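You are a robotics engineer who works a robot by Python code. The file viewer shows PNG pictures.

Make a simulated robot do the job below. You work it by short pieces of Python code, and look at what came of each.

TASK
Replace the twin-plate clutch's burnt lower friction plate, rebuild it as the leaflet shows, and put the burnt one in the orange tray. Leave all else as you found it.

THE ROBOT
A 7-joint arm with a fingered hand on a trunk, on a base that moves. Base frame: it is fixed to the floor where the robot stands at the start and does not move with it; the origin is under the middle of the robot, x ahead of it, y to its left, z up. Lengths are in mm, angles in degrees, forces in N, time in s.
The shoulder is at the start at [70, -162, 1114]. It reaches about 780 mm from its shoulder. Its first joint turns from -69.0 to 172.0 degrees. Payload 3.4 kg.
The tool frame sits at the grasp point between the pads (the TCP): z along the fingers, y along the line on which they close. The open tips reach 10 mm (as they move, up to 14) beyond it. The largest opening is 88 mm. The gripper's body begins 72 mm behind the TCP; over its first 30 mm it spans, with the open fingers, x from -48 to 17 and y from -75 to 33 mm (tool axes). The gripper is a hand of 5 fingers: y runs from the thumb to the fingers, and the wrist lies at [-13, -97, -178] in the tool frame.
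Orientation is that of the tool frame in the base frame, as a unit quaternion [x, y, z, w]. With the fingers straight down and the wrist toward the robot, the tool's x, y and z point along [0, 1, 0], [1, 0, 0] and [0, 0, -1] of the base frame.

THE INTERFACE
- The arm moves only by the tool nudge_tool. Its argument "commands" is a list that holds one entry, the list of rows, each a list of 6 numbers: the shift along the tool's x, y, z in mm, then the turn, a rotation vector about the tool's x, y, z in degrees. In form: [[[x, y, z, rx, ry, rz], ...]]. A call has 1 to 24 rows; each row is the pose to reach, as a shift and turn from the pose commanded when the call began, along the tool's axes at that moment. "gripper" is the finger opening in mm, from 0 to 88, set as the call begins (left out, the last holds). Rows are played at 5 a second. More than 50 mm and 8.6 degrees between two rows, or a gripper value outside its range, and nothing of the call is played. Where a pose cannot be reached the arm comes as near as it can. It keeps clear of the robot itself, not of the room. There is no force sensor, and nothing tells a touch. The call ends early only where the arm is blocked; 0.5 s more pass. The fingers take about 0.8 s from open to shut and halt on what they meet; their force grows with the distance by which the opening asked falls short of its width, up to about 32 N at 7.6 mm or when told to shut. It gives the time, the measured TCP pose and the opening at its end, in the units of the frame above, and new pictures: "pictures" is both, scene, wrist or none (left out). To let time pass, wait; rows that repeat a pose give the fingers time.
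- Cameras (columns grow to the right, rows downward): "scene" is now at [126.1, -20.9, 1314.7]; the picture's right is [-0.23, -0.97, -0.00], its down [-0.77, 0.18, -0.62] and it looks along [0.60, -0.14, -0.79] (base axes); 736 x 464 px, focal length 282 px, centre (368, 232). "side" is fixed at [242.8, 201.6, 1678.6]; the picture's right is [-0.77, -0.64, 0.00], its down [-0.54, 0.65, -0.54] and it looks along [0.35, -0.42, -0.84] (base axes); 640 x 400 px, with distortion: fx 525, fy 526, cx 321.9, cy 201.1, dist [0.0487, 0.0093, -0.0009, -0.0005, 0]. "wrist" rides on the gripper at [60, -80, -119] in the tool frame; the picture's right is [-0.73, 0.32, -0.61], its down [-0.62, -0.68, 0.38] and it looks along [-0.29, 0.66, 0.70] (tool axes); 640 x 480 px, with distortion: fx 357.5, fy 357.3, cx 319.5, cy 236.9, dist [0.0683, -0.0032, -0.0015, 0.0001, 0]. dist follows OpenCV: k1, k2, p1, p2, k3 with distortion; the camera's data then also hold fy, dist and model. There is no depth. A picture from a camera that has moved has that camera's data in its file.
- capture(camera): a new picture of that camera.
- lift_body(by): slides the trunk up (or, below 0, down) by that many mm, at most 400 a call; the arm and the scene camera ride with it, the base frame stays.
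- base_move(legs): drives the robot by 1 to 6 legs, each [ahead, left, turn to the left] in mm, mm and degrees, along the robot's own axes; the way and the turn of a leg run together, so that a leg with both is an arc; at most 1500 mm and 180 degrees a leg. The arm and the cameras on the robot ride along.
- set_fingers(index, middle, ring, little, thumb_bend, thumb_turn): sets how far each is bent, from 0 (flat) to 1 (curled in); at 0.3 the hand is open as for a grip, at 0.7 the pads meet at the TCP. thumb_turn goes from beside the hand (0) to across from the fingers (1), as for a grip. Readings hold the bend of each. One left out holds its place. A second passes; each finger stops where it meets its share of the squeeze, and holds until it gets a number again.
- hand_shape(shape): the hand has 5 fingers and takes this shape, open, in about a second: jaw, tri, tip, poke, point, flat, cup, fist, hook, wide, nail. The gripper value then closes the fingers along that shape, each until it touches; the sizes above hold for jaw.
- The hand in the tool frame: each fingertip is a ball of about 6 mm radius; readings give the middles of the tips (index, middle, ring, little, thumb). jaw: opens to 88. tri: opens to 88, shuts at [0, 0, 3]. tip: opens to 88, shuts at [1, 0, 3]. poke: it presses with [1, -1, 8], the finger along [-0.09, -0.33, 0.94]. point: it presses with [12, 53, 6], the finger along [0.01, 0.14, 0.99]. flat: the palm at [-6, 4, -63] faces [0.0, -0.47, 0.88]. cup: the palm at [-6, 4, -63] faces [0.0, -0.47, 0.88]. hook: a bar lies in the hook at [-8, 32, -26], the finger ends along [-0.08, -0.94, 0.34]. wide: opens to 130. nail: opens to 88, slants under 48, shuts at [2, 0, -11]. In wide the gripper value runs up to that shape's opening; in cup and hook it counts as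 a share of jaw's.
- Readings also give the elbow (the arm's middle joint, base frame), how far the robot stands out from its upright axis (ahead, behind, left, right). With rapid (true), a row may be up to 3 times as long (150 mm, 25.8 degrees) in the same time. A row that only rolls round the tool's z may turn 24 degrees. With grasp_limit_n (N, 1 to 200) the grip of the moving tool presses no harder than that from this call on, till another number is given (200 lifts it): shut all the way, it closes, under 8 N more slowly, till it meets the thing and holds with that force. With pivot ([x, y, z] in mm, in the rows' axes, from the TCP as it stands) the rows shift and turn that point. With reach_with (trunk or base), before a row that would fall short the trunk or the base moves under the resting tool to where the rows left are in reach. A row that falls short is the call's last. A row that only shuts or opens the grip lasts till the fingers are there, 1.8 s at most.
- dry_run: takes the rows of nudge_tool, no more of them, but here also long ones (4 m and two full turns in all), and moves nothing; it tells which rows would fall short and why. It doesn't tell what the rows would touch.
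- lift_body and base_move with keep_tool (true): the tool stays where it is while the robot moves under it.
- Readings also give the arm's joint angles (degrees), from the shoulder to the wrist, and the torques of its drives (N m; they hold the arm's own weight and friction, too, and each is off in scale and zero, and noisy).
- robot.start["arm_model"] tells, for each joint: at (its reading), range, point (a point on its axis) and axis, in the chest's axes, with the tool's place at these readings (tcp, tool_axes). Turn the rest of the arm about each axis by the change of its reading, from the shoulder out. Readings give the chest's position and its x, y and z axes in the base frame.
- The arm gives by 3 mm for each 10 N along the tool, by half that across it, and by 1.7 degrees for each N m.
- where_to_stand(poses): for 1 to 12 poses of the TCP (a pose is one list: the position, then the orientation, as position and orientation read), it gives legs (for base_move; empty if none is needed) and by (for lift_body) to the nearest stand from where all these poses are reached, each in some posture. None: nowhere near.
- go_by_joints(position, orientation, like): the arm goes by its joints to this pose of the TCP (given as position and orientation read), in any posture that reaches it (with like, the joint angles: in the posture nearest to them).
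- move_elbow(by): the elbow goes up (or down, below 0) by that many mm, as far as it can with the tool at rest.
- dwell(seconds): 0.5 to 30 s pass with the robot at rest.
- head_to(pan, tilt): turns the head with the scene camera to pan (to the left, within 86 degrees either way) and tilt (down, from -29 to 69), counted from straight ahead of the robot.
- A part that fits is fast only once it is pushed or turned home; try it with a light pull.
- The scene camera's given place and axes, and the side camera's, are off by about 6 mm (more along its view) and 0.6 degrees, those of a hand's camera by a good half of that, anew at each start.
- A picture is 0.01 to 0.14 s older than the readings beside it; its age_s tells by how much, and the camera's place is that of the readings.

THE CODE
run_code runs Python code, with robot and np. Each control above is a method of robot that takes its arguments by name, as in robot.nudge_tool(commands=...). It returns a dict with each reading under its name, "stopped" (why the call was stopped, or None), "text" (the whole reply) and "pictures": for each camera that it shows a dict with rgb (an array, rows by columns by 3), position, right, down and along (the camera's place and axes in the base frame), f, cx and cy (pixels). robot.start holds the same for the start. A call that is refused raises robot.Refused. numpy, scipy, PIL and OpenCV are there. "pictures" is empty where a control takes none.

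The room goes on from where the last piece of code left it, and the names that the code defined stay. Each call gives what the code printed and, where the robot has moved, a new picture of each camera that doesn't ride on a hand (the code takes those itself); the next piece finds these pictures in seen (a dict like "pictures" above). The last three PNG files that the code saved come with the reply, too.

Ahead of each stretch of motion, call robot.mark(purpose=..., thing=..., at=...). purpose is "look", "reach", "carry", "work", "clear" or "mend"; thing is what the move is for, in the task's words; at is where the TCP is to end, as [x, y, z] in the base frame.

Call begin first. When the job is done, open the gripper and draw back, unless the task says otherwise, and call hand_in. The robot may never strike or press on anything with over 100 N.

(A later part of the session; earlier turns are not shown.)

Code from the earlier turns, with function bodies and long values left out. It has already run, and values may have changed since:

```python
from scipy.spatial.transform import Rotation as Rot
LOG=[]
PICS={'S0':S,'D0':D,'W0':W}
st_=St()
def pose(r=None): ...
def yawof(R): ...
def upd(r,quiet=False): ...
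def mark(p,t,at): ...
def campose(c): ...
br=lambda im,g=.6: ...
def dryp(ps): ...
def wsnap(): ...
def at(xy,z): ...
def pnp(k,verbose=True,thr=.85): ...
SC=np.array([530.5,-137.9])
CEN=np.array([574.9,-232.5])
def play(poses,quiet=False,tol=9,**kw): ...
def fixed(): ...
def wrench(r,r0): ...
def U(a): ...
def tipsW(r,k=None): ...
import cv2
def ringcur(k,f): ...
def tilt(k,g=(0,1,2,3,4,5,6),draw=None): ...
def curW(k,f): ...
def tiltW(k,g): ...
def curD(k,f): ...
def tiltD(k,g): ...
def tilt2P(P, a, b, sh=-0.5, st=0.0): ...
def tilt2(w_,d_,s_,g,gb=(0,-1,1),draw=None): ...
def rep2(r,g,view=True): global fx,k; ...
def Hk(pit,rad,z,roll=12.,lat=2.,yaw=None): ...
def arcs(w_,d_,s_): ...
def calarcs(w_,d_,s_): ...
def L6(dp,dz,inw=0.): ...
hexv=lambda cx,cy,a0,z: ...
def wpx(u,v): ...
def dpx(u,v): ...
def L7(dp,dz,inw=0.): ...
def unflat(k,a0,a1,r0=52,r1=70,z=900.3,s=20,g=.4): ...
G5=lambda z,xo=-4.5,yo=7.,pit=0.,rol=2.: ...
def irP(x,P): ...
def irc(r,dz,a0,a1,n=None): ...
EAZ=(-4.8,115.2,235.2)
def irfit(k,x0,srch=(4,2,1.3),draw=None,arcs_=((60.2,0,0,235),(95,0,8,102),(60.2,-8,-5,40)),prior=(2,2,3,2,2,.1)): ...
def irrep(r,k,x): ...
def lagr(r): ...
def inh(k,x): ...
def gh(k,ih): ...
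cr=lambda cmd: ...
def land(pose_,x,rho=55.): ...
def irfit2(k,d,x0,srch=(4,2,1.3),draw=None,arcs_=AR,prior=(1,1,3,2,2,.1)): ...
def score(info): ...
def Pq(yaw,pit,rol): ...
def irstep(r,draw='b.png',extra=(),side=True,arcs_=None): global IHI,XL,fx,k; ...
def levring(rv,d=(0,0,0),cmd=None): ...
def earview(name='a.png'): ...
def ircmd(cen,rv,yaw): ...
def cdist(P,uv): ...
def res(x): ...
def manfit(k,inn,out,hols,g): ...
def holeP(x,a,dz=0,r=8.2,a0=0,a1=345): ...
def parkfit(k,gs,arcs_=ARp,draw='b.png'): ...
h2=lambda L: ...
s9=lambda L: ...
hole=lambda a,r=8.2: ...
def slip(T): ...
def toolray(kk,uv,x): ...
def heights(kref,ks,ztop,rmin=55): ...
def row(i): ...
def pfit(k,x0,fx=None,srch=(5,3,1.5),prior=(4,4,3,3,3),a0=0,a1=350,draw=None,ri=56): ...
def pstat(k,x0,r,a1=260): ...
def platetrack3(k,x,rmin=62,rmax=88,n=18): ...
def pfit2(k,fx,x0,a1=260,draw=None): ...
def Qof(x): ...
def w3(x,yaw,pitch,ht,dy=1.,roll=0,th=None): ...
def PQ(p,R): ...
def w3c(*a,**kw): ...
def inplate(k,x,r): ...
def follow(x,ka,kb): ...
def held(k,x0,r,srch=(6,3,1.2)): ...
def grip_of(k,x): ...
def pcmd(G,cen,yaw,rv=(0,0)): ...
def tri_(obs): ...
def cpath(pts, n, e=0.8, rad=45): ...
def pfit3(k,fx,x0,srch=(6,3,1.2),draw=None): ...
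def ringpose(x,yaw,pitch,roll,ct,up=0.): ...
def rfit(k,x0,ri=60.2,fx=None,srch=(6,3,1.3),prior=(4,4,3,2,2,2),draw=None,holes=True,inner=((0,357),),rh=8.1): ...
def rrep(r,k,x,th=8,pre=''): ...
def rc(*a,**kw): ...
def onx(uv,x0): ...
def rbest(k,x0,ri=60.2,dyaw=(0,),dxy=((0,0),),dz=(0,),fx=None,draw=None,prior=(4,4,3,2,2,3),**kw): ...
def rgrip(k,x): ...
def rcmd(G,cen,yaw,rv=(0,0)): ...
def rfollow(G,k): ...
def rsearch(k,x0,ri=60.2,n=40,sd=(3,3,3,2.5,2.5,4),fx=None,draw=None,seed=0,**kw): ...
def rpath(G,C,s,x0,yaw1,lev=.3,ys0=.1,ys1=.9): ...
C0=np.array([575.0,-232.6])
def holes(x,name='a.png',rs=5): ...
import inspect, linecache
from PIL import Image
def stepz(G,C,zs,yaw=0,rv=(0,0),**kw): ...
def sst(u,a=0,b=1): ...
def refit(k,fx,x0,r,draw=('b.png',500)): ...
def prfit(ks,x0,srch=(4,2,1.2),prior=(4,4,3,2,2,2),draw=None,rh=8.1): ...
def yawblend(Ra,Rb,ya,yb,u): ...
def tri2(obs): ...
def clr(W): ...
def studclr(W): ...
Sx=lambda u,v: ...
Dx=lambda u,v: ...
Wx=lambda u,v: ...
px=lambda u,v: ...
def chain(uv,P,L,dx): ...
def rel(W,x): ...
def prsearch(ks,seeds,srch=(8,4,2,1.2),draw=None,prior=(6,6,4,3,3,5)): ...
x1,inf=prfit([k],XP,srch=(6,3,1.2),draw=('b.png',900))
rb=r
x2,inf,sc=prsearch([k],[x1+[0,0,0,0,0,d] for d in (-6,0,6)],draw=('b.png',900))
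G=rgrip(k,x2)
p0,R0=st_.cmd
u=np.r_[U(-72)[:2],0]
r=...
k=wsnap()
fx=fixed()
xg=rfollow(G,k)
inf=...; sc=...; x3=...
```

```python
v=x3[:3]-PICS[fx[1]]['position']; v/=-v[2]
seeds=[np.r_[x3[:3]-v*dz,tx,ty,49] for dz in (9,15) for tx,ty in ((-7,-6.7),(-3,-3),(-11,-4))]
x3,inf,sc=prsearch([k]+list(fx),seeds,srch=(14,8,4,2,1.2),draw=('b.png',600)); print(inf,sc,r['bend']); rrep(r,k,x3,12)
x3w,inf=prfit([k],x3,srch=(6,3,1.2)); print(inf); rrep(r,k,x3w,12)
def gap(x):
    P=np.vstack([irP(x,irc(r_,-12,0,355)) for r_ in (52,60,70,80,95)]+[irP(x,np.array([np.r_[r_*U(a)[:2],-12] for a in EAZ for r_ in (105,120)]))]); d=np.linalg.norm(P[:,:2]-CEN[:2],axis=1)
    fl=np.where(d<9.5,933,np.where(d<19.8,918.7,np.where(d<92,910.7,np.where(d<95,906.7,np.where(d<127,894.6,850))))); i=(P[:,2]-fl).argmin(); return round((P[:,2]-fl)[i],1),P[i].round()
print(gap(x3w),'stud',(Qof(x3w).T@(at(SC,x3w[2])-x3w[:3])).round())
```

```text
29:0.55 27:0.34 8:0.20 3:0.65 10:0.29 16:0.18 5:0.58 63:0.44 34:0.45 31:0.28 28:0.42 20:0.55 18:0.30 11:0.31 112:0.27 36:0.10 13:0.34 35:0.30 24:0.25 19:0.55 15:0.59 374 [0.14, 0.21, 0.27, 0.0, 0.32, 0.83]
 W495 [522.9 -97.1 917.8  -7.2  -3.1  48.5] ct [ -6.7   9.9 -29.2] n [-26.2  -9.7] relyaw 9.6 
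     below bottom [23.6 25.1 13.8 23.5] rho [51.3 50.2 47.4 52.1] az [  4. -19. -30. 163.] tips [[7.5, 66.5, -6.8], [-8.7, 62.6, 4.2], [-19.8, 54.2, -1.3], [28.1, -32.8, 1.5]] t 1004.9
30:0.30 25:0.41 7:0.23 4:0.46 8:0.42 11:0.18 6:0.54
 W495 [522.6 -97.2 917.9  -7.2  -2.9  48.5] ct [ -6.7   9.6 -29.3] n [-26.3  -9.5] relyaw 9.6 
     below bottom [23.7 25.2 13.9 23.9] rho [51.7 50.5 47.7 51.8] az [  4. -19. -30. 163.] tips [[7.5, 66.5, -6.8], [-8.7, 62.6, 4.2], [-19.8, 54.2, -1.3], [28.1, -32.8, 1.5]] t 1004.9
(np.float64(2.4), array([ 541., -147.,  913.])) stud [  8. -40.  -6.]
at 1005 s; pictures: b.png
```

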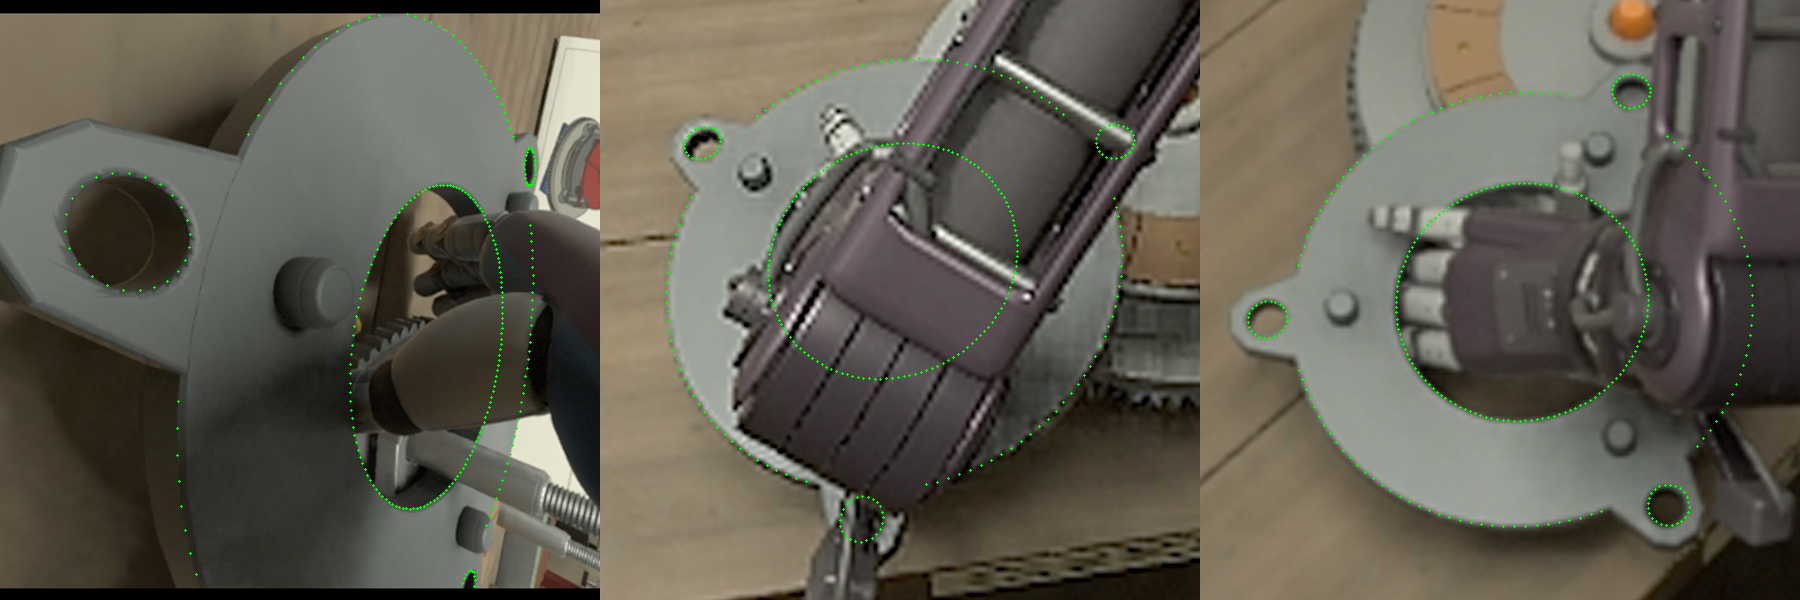

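```python
x3=x3w.copy(); G=rgrip(k,x3)
p0,R0=st_.cmd; u=np.r_[U(-75)[:2],0]
r=play([(p0+[0,0,h]+u*a,R0) for h,a in ((2,0),(5,1),(9,2.5),(13,4.5),(17,7),(20,9),(22,10))],quiet=True,tol=16)
k=wsnap(); fx=fixed(); xg=rfollow(G,k); print(xg)
def track(k,fx,xg,r,draw=('b.png',600),wide=False):
    seeds=[xg+np.array(d) for d in ([0]*6,[0,0,-3,6,2,0],[0,0,-3,-6,-2,0],[0,0,0,0,0,9],[0,0,0,0,0,-9])] if wide else [xg]
    x,inf,sc=prsearch([k]+list(fx),seeds,srch=(12,7,4,2,1.2)); xw,iw=prfit([k],x,srch=(5,3,1.2)); xf,inf=prfit([k]+list(fx),xw,srch=(2.5,1.2),draw=draw)
    print('score',sc,iw,r['bend']); rrep(r,k,xw,12); print('all',xf.round(1)); return xw,xf
x4,x4f=track(k,fx,xg,r,wide=True); print(gap(x4),wrench(r,rb)[0].round(1))
```

```text
[ 526.76 -104.53  946.38   -6.45   -3.13   48.54]
score 375 22:0.35 32:0.32 5:0.18 3:0.23 13:0.57 11:0.12 6:0.22 [0.14, 0.21, 0.27, 0.0, 0.33, 0.85]
 W496 [ 527.5 -107.4  947.5   -1.1   -1.8   47.4] ct [ -9.5   8.2 -28.5] n [-30.4 -11.8] relyaw 8.3 
     below bottom [25.  21.8 12.5 25.1] rho [53.5 51.9 49.7 48.6] az [  3. -25. -34. 163.] tips [[6.3, 68.2, -8.7], [-15.2, 61.2, 3.0], [-24.5, 53.5, -0.4], [27.8, -29.4, 2.0]] t 1007.3
all [ 526.5 -107.7  947.9   -1.    -1.2   47.3]
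(np.float64(25.4), array([ 499., -182.,  936.])) [-1.1 -3.8 17.5  0.2 -0.8  0.3]
at 1007 s; pictures: scene, side, b.png
```

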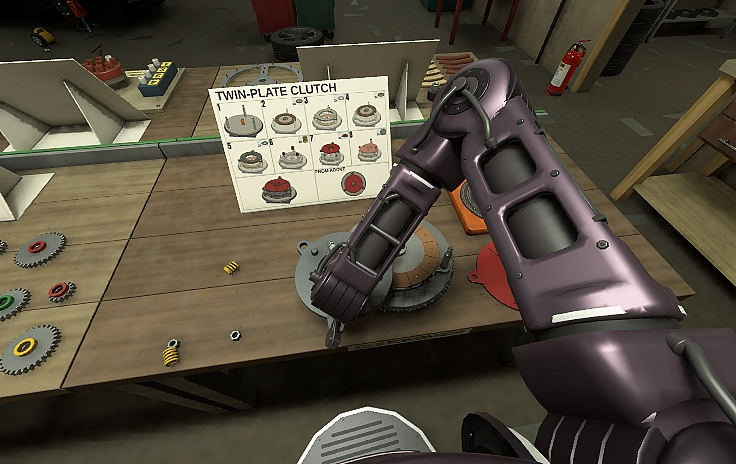

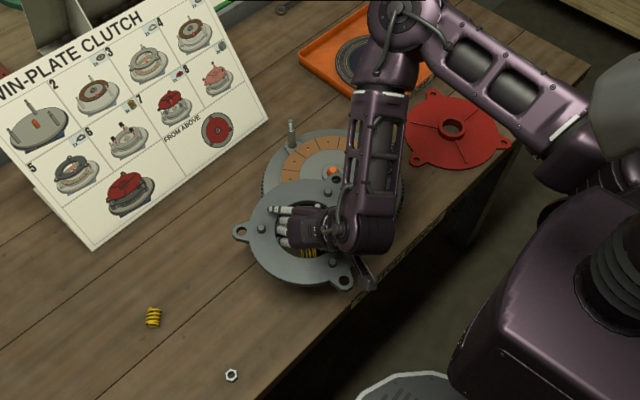

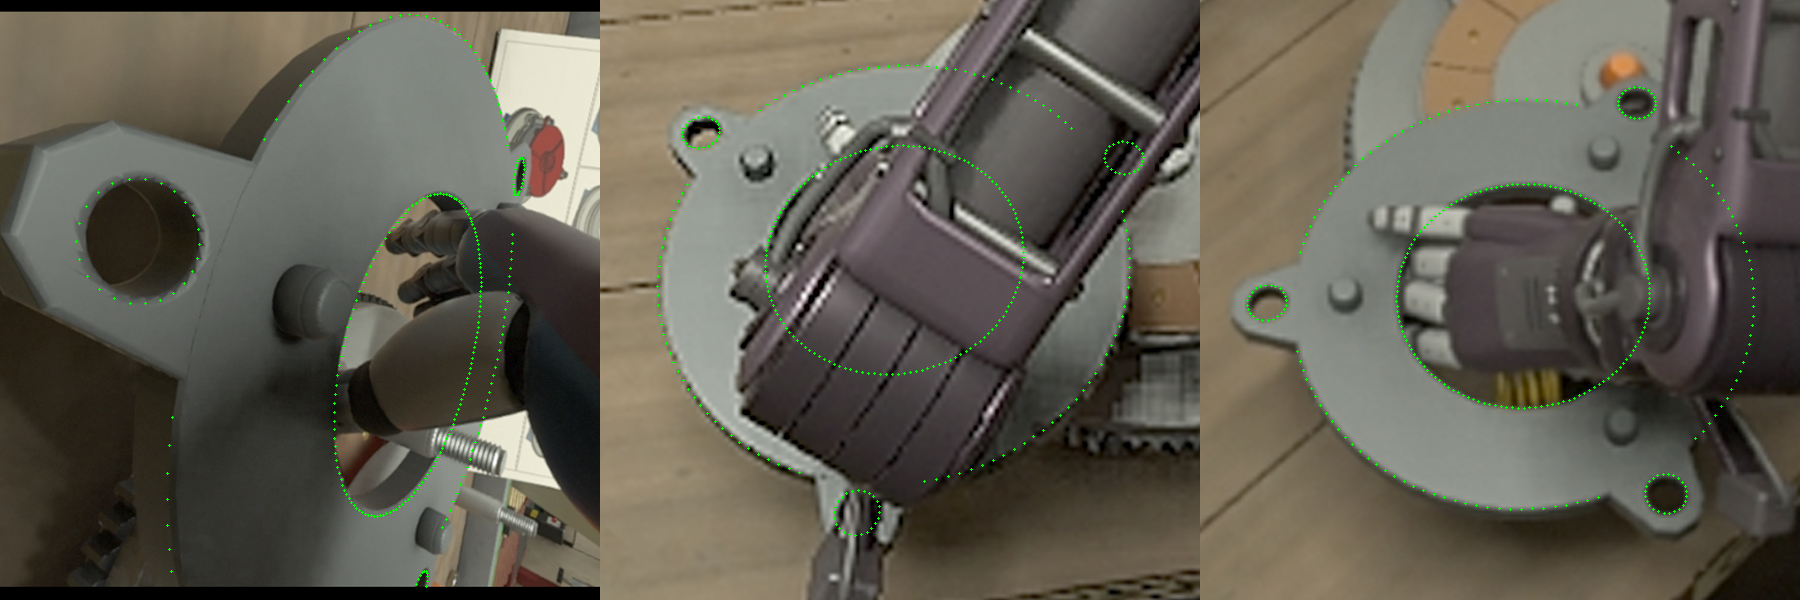

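```python
x4=(x4+x4f)/2; G=rgrip(k,x4); print(G['dP'],np.degrees(Rot.from_matrix(G['dR']).as_rotvec()))
C,s=cpath([x4[:3],[529,-113,965],[531,-120,980]],8,.7,15)
ps=[rcmd(G,c_,x4[5]-12*u,x4[3:5]*(1-u)) for c_,u in zip(C,s)]
print(dryp(ps+[rcmd(G,[538,-140,998],28),rcmd(G,[556,-185,998],14),rcmd(G,at(C0,996),0),rcmd(G,at(C0,955),0)]).split('fingertips')[0])
r=play(ps,quiet=True,tol=16)
k=wsnap(); fx=fixed(); xg=rfollow(G,k); print(xg)
x5,x5f=track(k,fx,xg,r); print(r['joint angles'])
```

```text
[2.27 0.01 2.08] [ 0.33  0.55 -0.05]
every row is in reach

[ 529.29 -121.13  977.69   -0.02    0.08   35.63]
score 369 15:0.35 32:0.39 0 4:0.61 12:0.58 19:0.34 5:0.12 [0.14, 0.21, 0.27, 0.0, 0.33, 0.85]
 W497 [ 530.7 -121.2  977.4    0.3   -0.4   35.6] ct [ -9.9   9.  -28.3] n [-30.6 -12.3] relyaw 7.9 
     below bottom [25.4 22.  12.6 24.7] rho [52.5 50.8 48.7 49.7] az [  3. -25. -34. 162.] tips [[6.3, 68.2, -8.7], [-15.2, 61.2, 3.0], [-24.5, 53.5, -0.4], [27.8, -29.4, 2.0]] t 1010.0
all [ 530.5 -121.4  977.6    0.4   -0.3   35.5]
[106.6, 11.7, -132.6, 130.2, 48.9, -80.2, 87.2]
at 1010 s; pictures: scene, side, b.png
```

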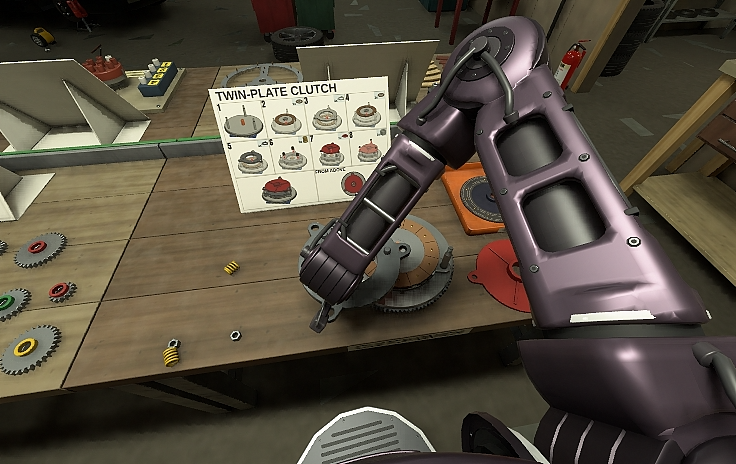

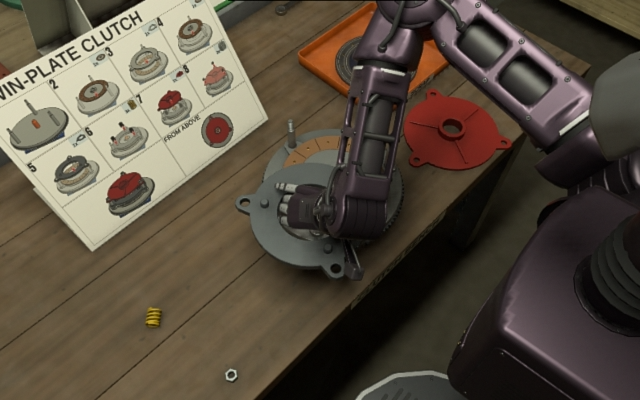

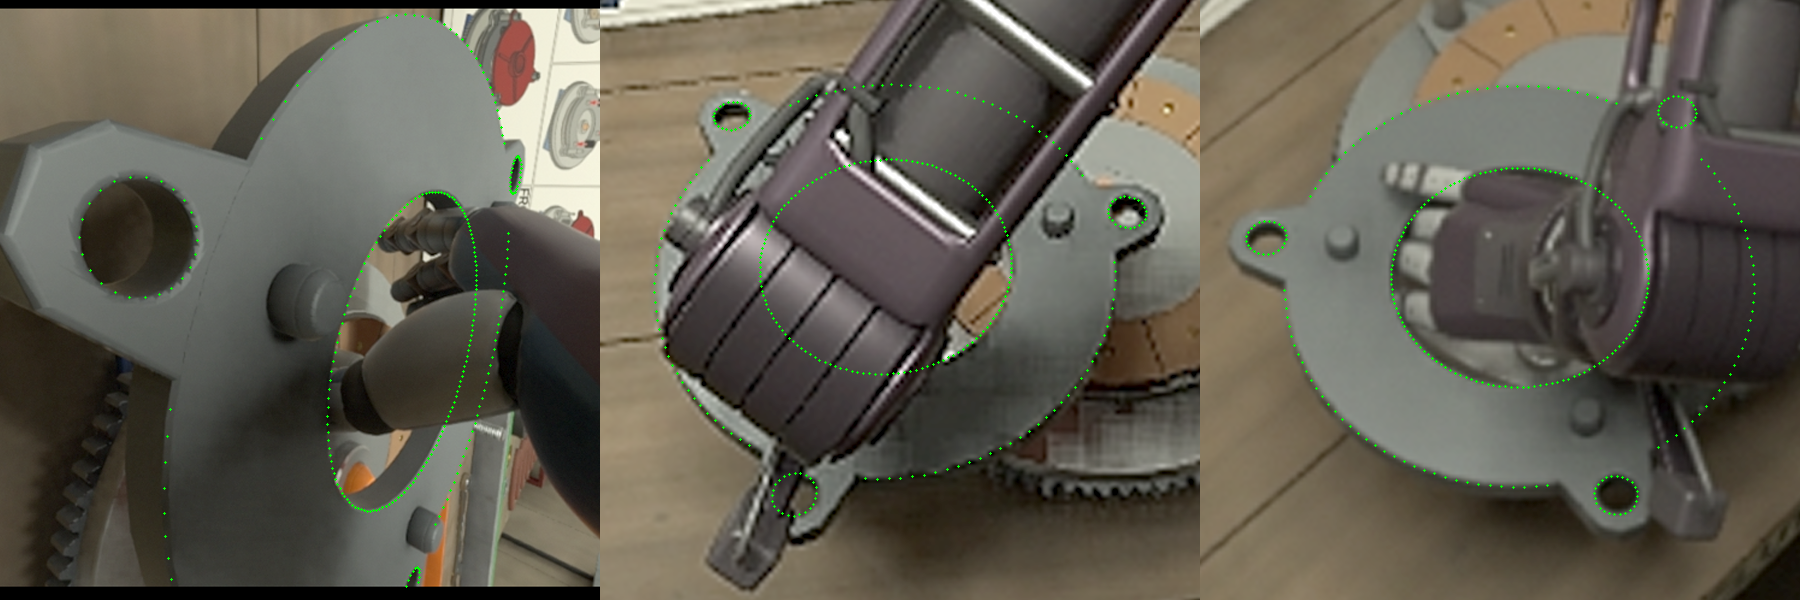

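```python
x5=(x5+x5f)/2; G=rgrip(k,x5); G['dP']=(G['dP']+np.array([1.,-.3,.8]))/2
C,s=cpath([x5[:3],[536,-134,1000],[570,-220,999],at(C0,994)],17,.65,16)
ps=[rcmd(G,c_,x5[5]*(1-sst(u,0,1)*.5-.5*u),x5[3:5]*(1-u)) for c_,u in zip(C,s)]
F=np.array(r['fingertips'])[[0,1,2,4]]
print([(int(c_[2]),int(np.linalg.norm(c_[:2]-SC[:2])),int(studclr(F@R_.T+p_))) for c_,(p_,R_) in zip(C,ps)])
print(dryp(ps+[rcmd(G,at(C0,955),0)]).split('fingertips')[0])
r=play(ps,quiet=True,tol=16); rb=r
k=wsnap(); pnp(k); fx=fixed(); xg=rfollow(G,k); print(xg)
x6,x6f=track(k,fx,xg,r); print(r['joint angles'])
```

```text
[(980, 14, 36), (984, 12, 34), (990, 9, 33), (995, 6, 31), (998, 8, 28), (999, 16, 26), (999, 25, 25), (999, 35, 25), (999, 45, 27), (999, 55, 30), (999, 65, 33), (999, 74, 38), (998, 82, 43), (998, 90, 48), (996, 96, 44), (995, 101, 41), (994, 104, 39)]
every row is in reach

W498 pnp: only 1
[ 575.34 -232.57  992.78   -0.25   -0.14   -0.05]
score 407 18:0.34 30:0.23 5:0.24 3:0.11 15:0.39 11:0.34 10:0.21 [0.14, 0.21, 0.27, 0.0, 0.33, 0.85]
 W498 [ 575.  -232.6  992.6    0.6   -0.6   -0.1] ct [ -9.9   8.5 -28.1] n [-31.3 -12.6] relyaw 7.9 
     below bottom [25.7 21.8 12.3 24.6] rho [52.7 51.2 49.1 49.3] az [  3. -25. -34. 163.] tips [[6.3, 68.2, -8.7], [-15.2, 61.2, 3.0], [-24.5, 53.5, -0.4], [27.8, -29.4, 2.0]] t 1013.9
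all [ 574.9 -232.6  992.6    0.6   -0.6   -0.1]
[114.4, 19.5, -141.4, 118.2, 68.5, -75.4, 93.4]
at 1014 s; pictures: scene, side, b.png
```

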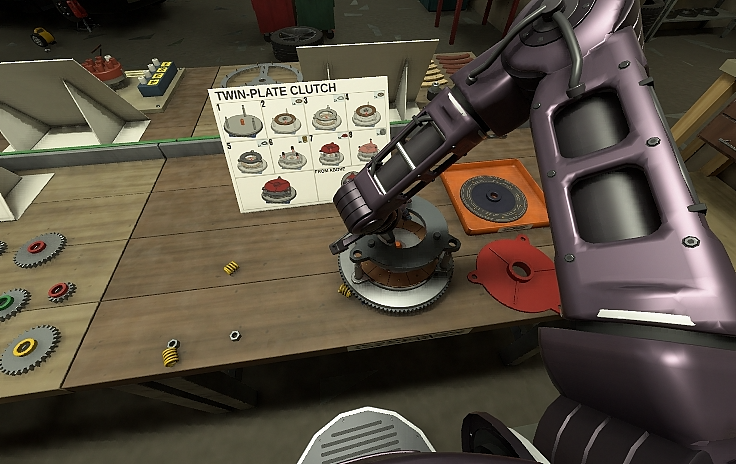

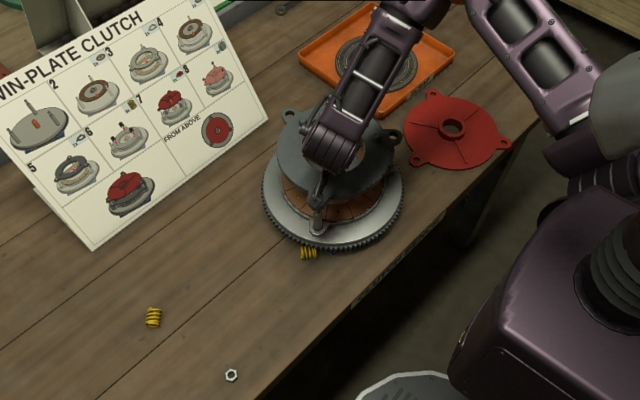

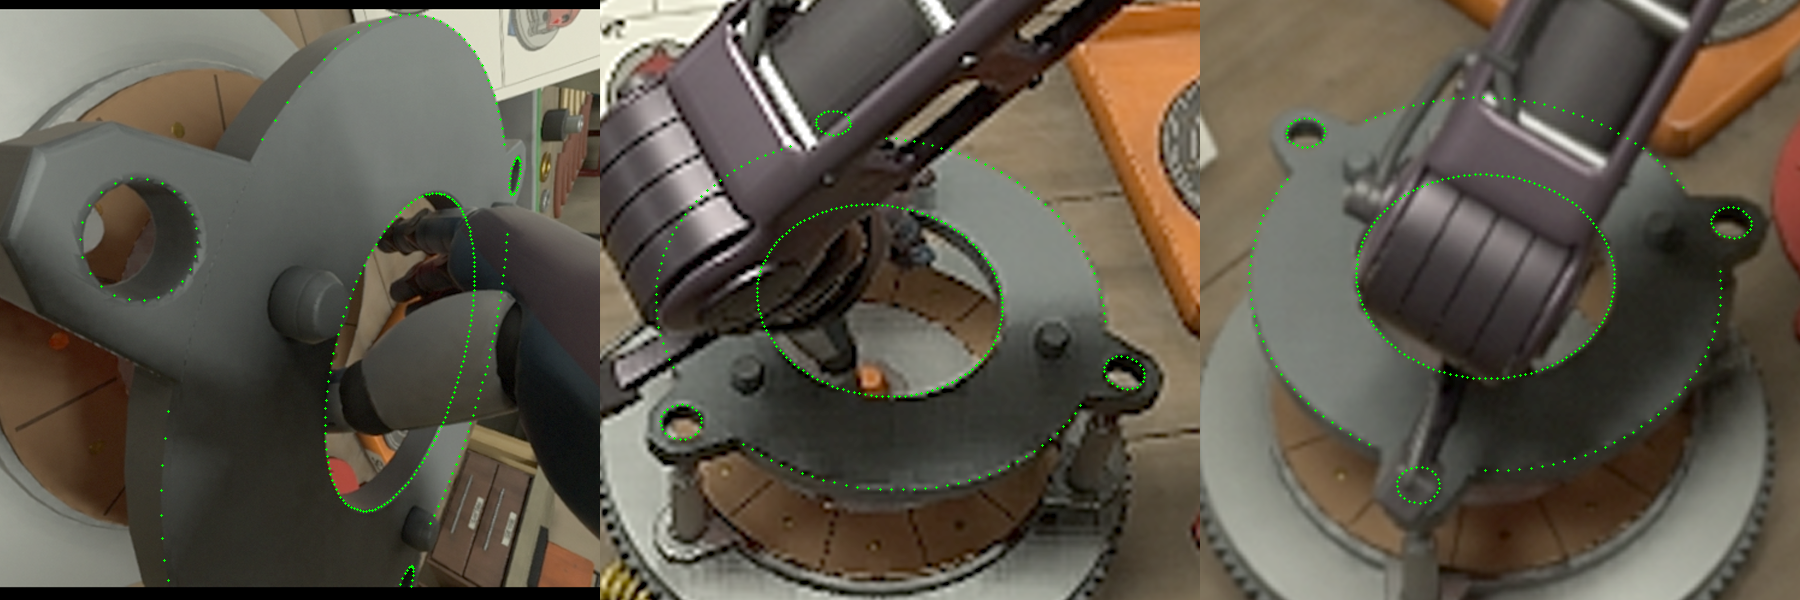

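```python
x6=(x6+x6f)/2; G=rgrip(k,x6); mark('carry','pressure ring',rcmd(G,at(C0,956),0)[0])
r=stepz(G,C0,[991.5,989,986,982.5,979,975.5,973,972]); print(wrench(r,rb)[0].round(1))
k=wsnap(); fx=fixed(); xg=rfollow(G,k); print(xg)
x7,x7f=track(k,fx,xg,r)
```

```text
t=1016.0 p [ 559.  -236.8  946.7] yaw -8.0 z-ax [-14.86 -30.4 ] gap 84.8 q [111.0, 18.4, -142.0, 116.1, 67.1, -75.2, 94.0]  
   err [0.74 0.43 0.01] [0.05 0.59 0.22]
[-0.4  2.1 -0.9 -0.5 -0.  -0.2]
[ 575.68 -231.13  972.64    0.03    0.15   -0.02]
score 319 20:0.36 34:0.17 5:0.07 1:0.88 14:0.24 15:0.27 9:0.10 [0.14, 0.21, 0.27, 0.0, 0.33, 0.85]
 W499 [ 575.7 -231.2  972.6    0.1    0.1    0.1] ct [ -9.9   8.5 -28.1] n [-31.4 -12.7] relyaw 8.1 
     below bottom [25.7 21.9 12.3 24.6] rho [52.7 51.2 49.1 49.3] az [  3. -25. -34. 163.] tips [[6.3, 68.2, -8.7], [-15.2, 61.2, 3.0], [-24.5, 53.5, -0.4], [27.8, -29.4, 2.0]] t 1016.0
all [ 575.5 -231.1  972.7    0.1    0.1    0. ]
at 1016 s; pictures: scene, side, b.png
```

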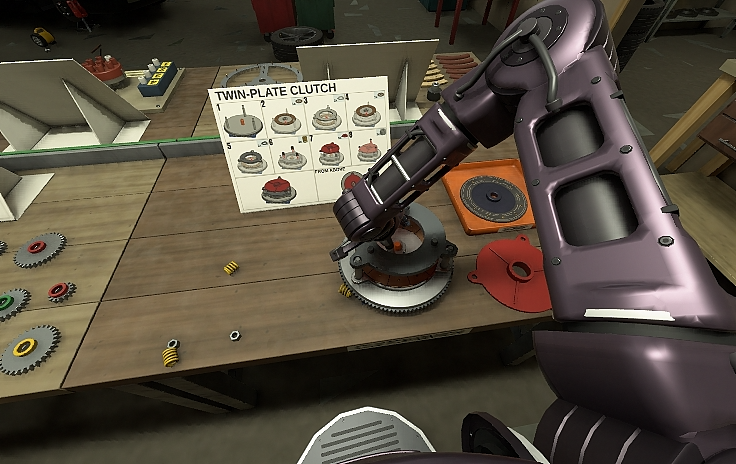

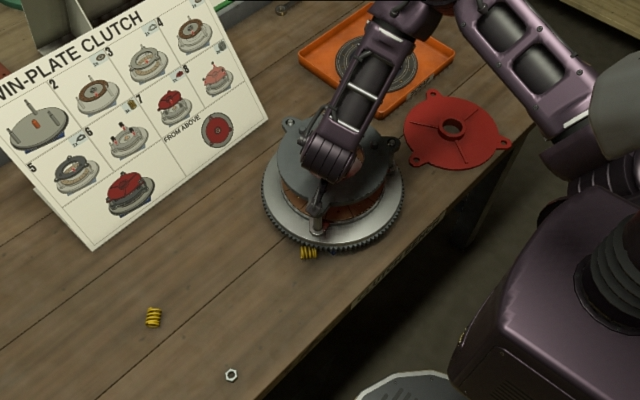

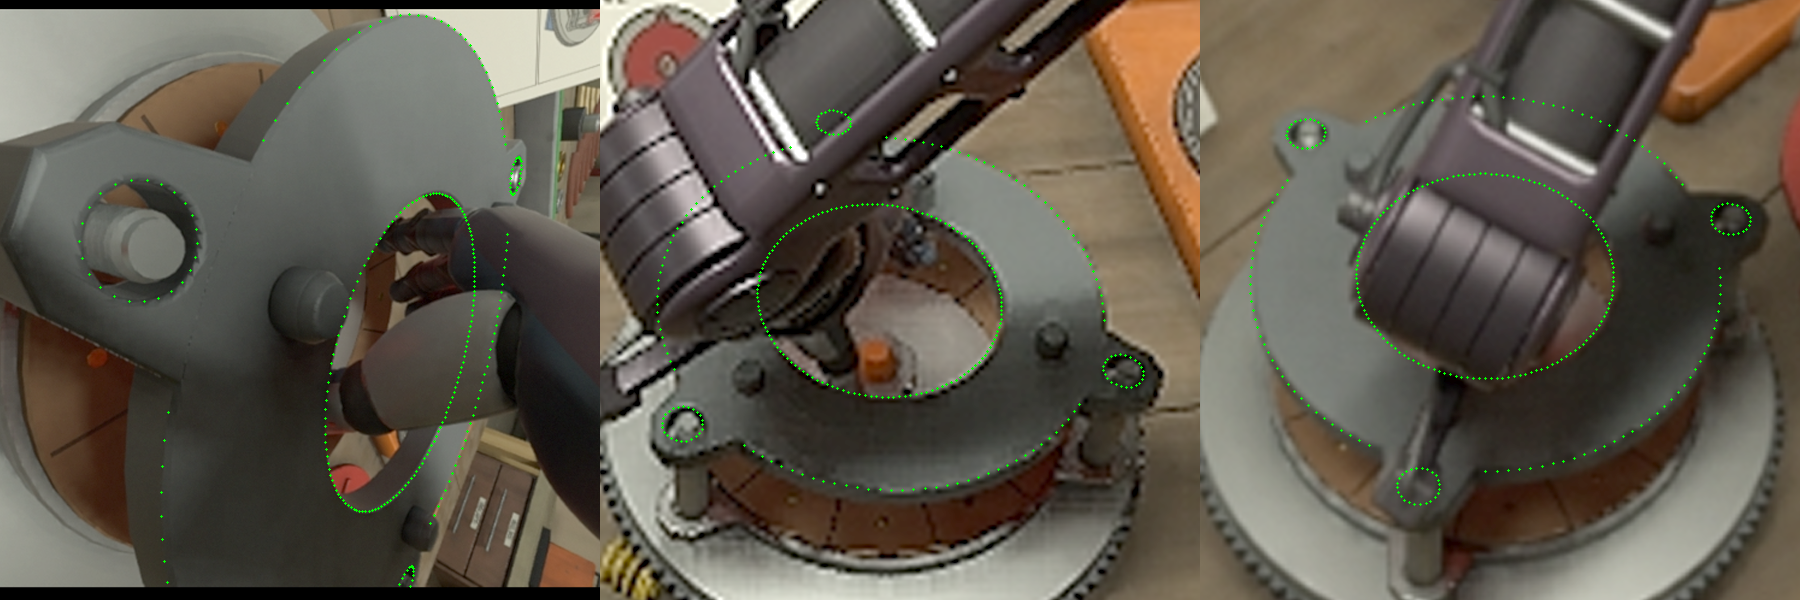

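```python
x7=(x7+x7f)/2; G=rgrip(k,x7)
r=stepz(G,C0,[971,968.5,965.5,962.5,959.5,957.5,956.5]); print(wrench(r,rb)[0].round(1))
k=wsnap(); fx=fixed(); xg=rfollow(G,k); print(xg)
x8,x8f=track(k,fx,xg,r)
p,R=campose(PICS[k])
pts={'idx50':(7,50,2),'idx37':(7,37,4),'idx31':(7,31,3.7),'mid50':(-8,50,3),'mid31':(-8,31,2.6),'midDIP':(-8,43,-11),'rng28':(-24,28,0),'rng17':(-22,17,-14),'lit38':(-37,38,-12),'th36':(0,-36,3),'thIP36':(0,-39,-13),'th26':(0,-26,2.4),'thIP26':(0,-34,-12),'thMCP':(0,-22,-40)}
for n_,v_ in pts.items():
    W=p+R@np.array(v_)-at(C0,0); print(n_,'xy',W[:2].round(),'rho %.0f z %.0f'%(np.hypot(*W[:2]),W[2]))
print(R.round(2))
```

```text
t=1018.0 p [ 558.2 -239.1  932.3] yaw -8.6 z-ax [-15.19 -30.28] gap 89.4 q [108.4, 17.8, -143.0, 114.8, 65.1, -74.8, 95.8]  
   err [ 0.51 -0.38  1.79] [ 0.09  0.65 -0.4 ]
[-0.3  2.8 -2.   0.1  0.5  0.6]
[ 573.88 -234.16  956.85    0.05   -0.05   -0.48]
score 379 21:0.36 27:0.15 3:0.34 1:0.58 12:0.48 14:0.23 9:0.38 [0.13, 0.21, 0.27, 0.0, 0.32, 0.82]
 W500 [ 574.2 -233.   955.9    0.6    0.1   -0.1] ct [ -8.5   8.8 -28.1] n [-31.9 -12.4] relyaw 8.4 
     below bottom [26.3 23.1 12.6 24.3] rho [53.5 51.8 48.5 53.3] az [  1. -23. -32. 165.] tips [[7.4, 69.3, -7.7], [-11.5, 62.9, 3.1], [-21.1, 54.2, -1.0], [29.6, -33.5, 2.2]] t 1018.0
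all [ 574.  -232.9  955.9    0.8    0.2   -0.2]
idx50 xy [31. -9.] rho 32 z 914
idx37 xy [18. -8.] rho 20 z 915
idx31 xy [12. -7.] rho 14 z 917
mid50 xy [ 31. -22.] rho 38 z 922
mid31 xy [ 13. -19.] rho 23 z 926
midDIP xy [ 28. -14.] rho 31 z 934
rng28 xy [ 10. -31.] rho 33 z 938
rng17 xy [  3. -20.] rho 21 z 950
lit38 xy [ 23. -37.] rho 44 z 952
th36 xy [-52.  -3.] rho 52 z 936
thIP36 xy [-51.   6.] rho 51 z 950
th26 xy [-42.  -4.] rho 43 z 934
thIP26 xy [-46.   4.] rho 47 z 948
thMCP xy [-27.  17.] rho 32 z 968
[[ 0.    0.96 -0.26]
 [ 0.84 -0.15 -0.53]
 [-0.55 -0.22 -0.81]]
at 1018 s; pictures: scene, side, b.png
```

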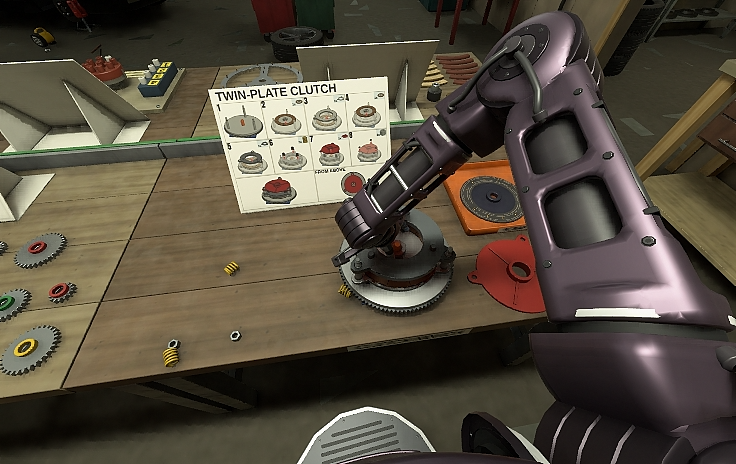

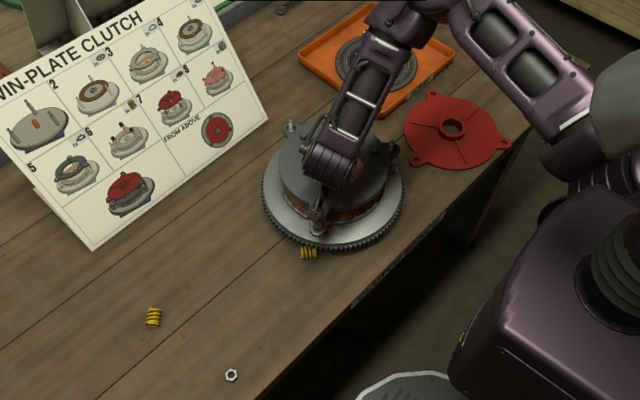

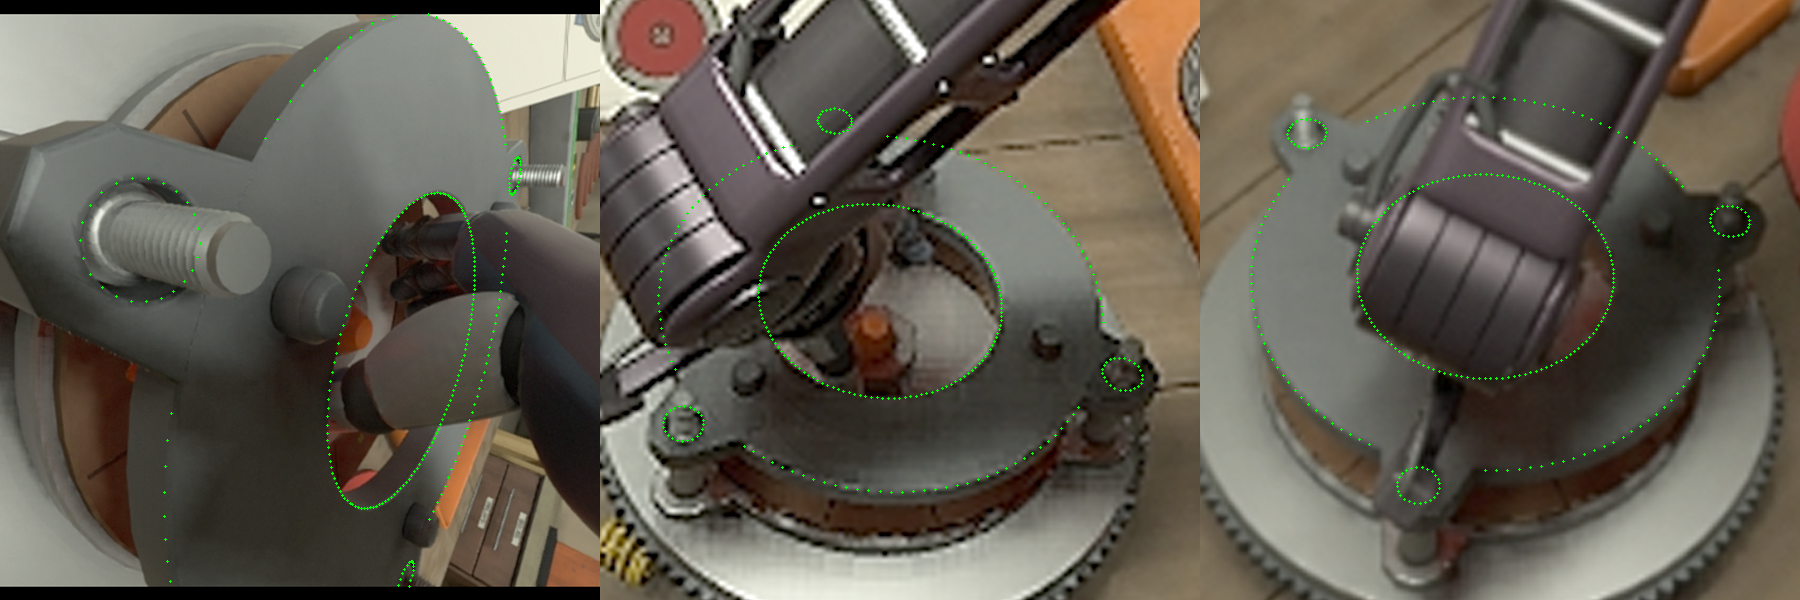

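```python
p0,R0=st_.cmd
mark('clear','pressure ring',p0+[13,5,7.5])
r=play([(p0+d,R0) for d in ([4,1.5,1.5],[9,3.5,4.5],[12.5,5,6.5],[13,5,7.5],[13,5,7.5])],gripper=60,tol=14)
print(r['shape'],r['bend'],r['fingertips'],wrench(r,rb)[0].round(1))
k=wsnap(); fx=fixed()
x9,inf,sc=prsearch([k]+list(fx),[np.array([575,-232.5,z_,0,0,0]) for z_ in (923,935,948)],draw=('b.png',600)); print(x9,inf,sc)
Image.fromarray(br(PICS[k]['rgb'],.7)).save('w.png')
```

```text
t=1019.5 p [ 570.7 -233.1  938.1] yaw -8.4 z-ax [-15.12 -30.17] gap 61.4 q [108.8, 17.4, -141.8, 111.7, 67.2, -74.1, 92.3]  
   err [0.01 0.62 0.09] [ 0.29  0.7  -0.19]
tri [0.42, 0.43, 0.95, 0.96, 0.42, 0.99] [[7.0, 36.1, 4.0], [-7.6, 36.2, 2.6], [-20.6, -5.9, -46.3], [-29.8, -6.6, -52.1], [-0.5, -36.0, 3.4]] [  0.6   1.  -15.3   0.1   0.6  -0.1]
[ 574.29 -231.81  926.09    0.07   -0.13    0.24] 47:0.25 36:0.26 1:0.71 0 17:0.15 5:0.31 9:0.42 114:0.28 24:0.46 36:0.24 27:0.21 10:0.63 16:0.39 21:0.46 94:0.38 29:0.11 34:0.33 22:0.41 15:0.25 18:0.39 13:0.49 420
at 1019 s; pictures: scene, side, b.png, w.png
```

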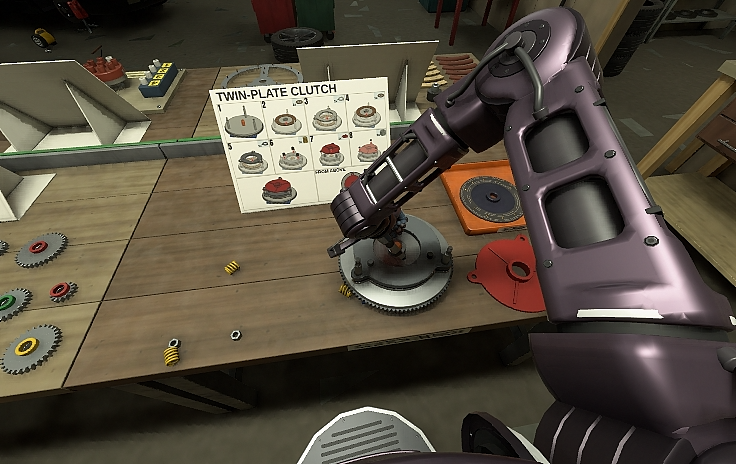

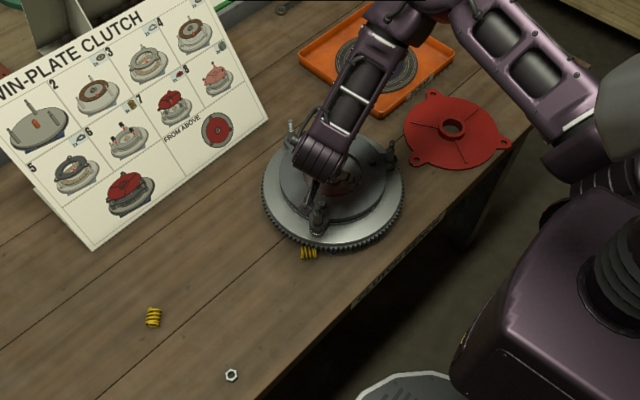

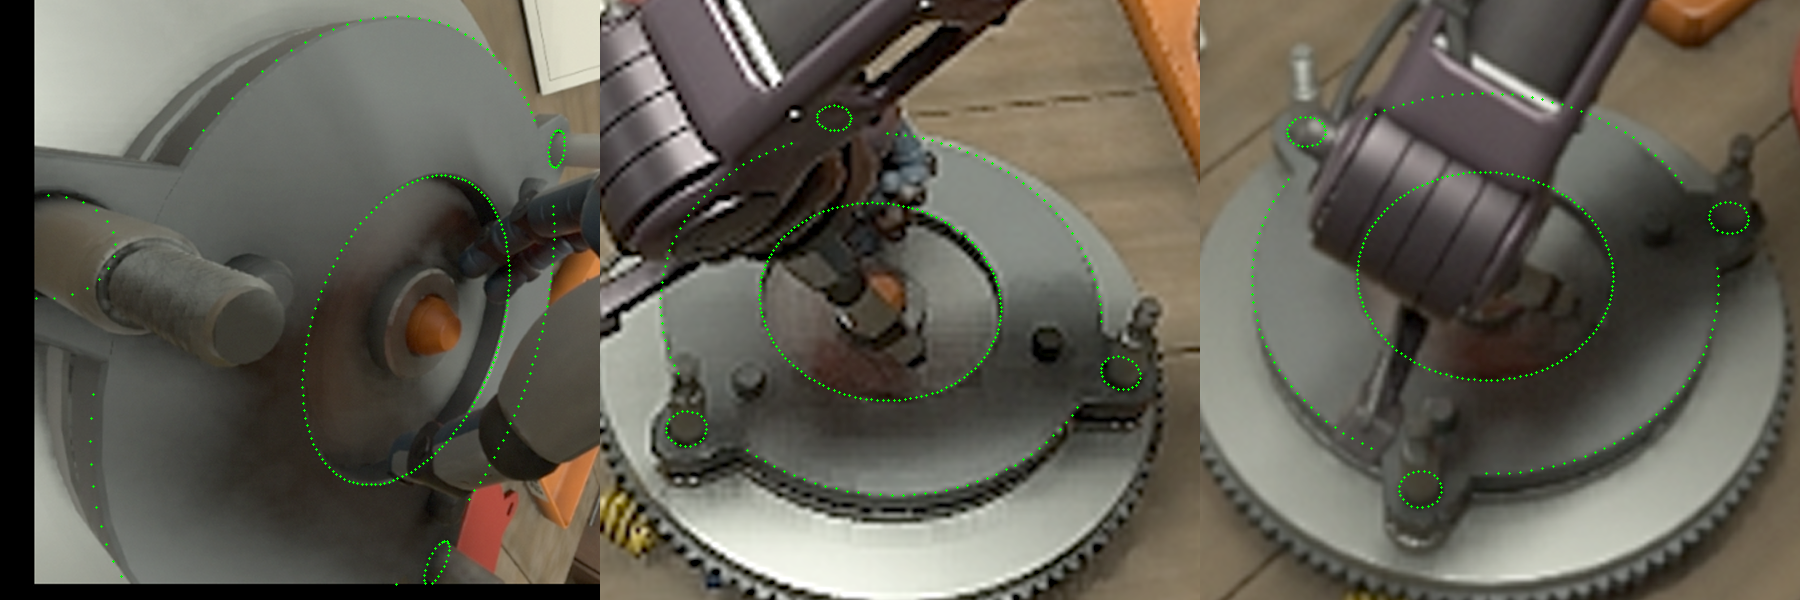

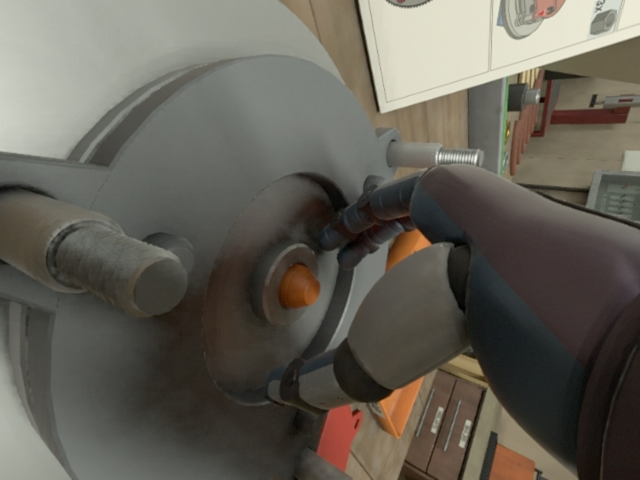

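```python
S_,D_=fx
def diffim(a,b):
    a=cv2.GaussianBlur(np.sqrt(a.astype('f4')),(0,0),.8); b=cv2.GaussianBlur(np.sqrt(b.astype('f4')),(0,0),.8); b*=np.median(a/(b+1e-3),axis=(0,1))
    return np.clip(np.abs(a-b).mean(2)*120,0,255).astype('u1')
d=diffim(PICS['D163']['rgb'],PICS[D_]['rgb'])
Image.fromarray(np.vstack([br(PICS[D_]['rgb'],.55),np.dstack([d]*3)])).resize((1280,1600),Image.LANCZOS).save('a.png')
a=PICS['S163']['rgb']; b=PICS[S_]['rgb']
sh,_=cv2.phaseCorrelate(a[:230,:330].mean(2),b[:230,:330].mean(2)); print(sh)
d=diffim(cv2.warpAffine(a,np.array([[1,0,sh[0]],[0,1,sh[1]]]),(736,464)),b)
Image.fromarray(np.vstack([br(b,.55),np.dstack([d]*3)])).resize((1472,1856),Image.LANCZOS).save('b.png')
```

```text
(0.016832784984416094, -0.06621942281273618)
at 1019 s; pictures: a.png, b.png
```

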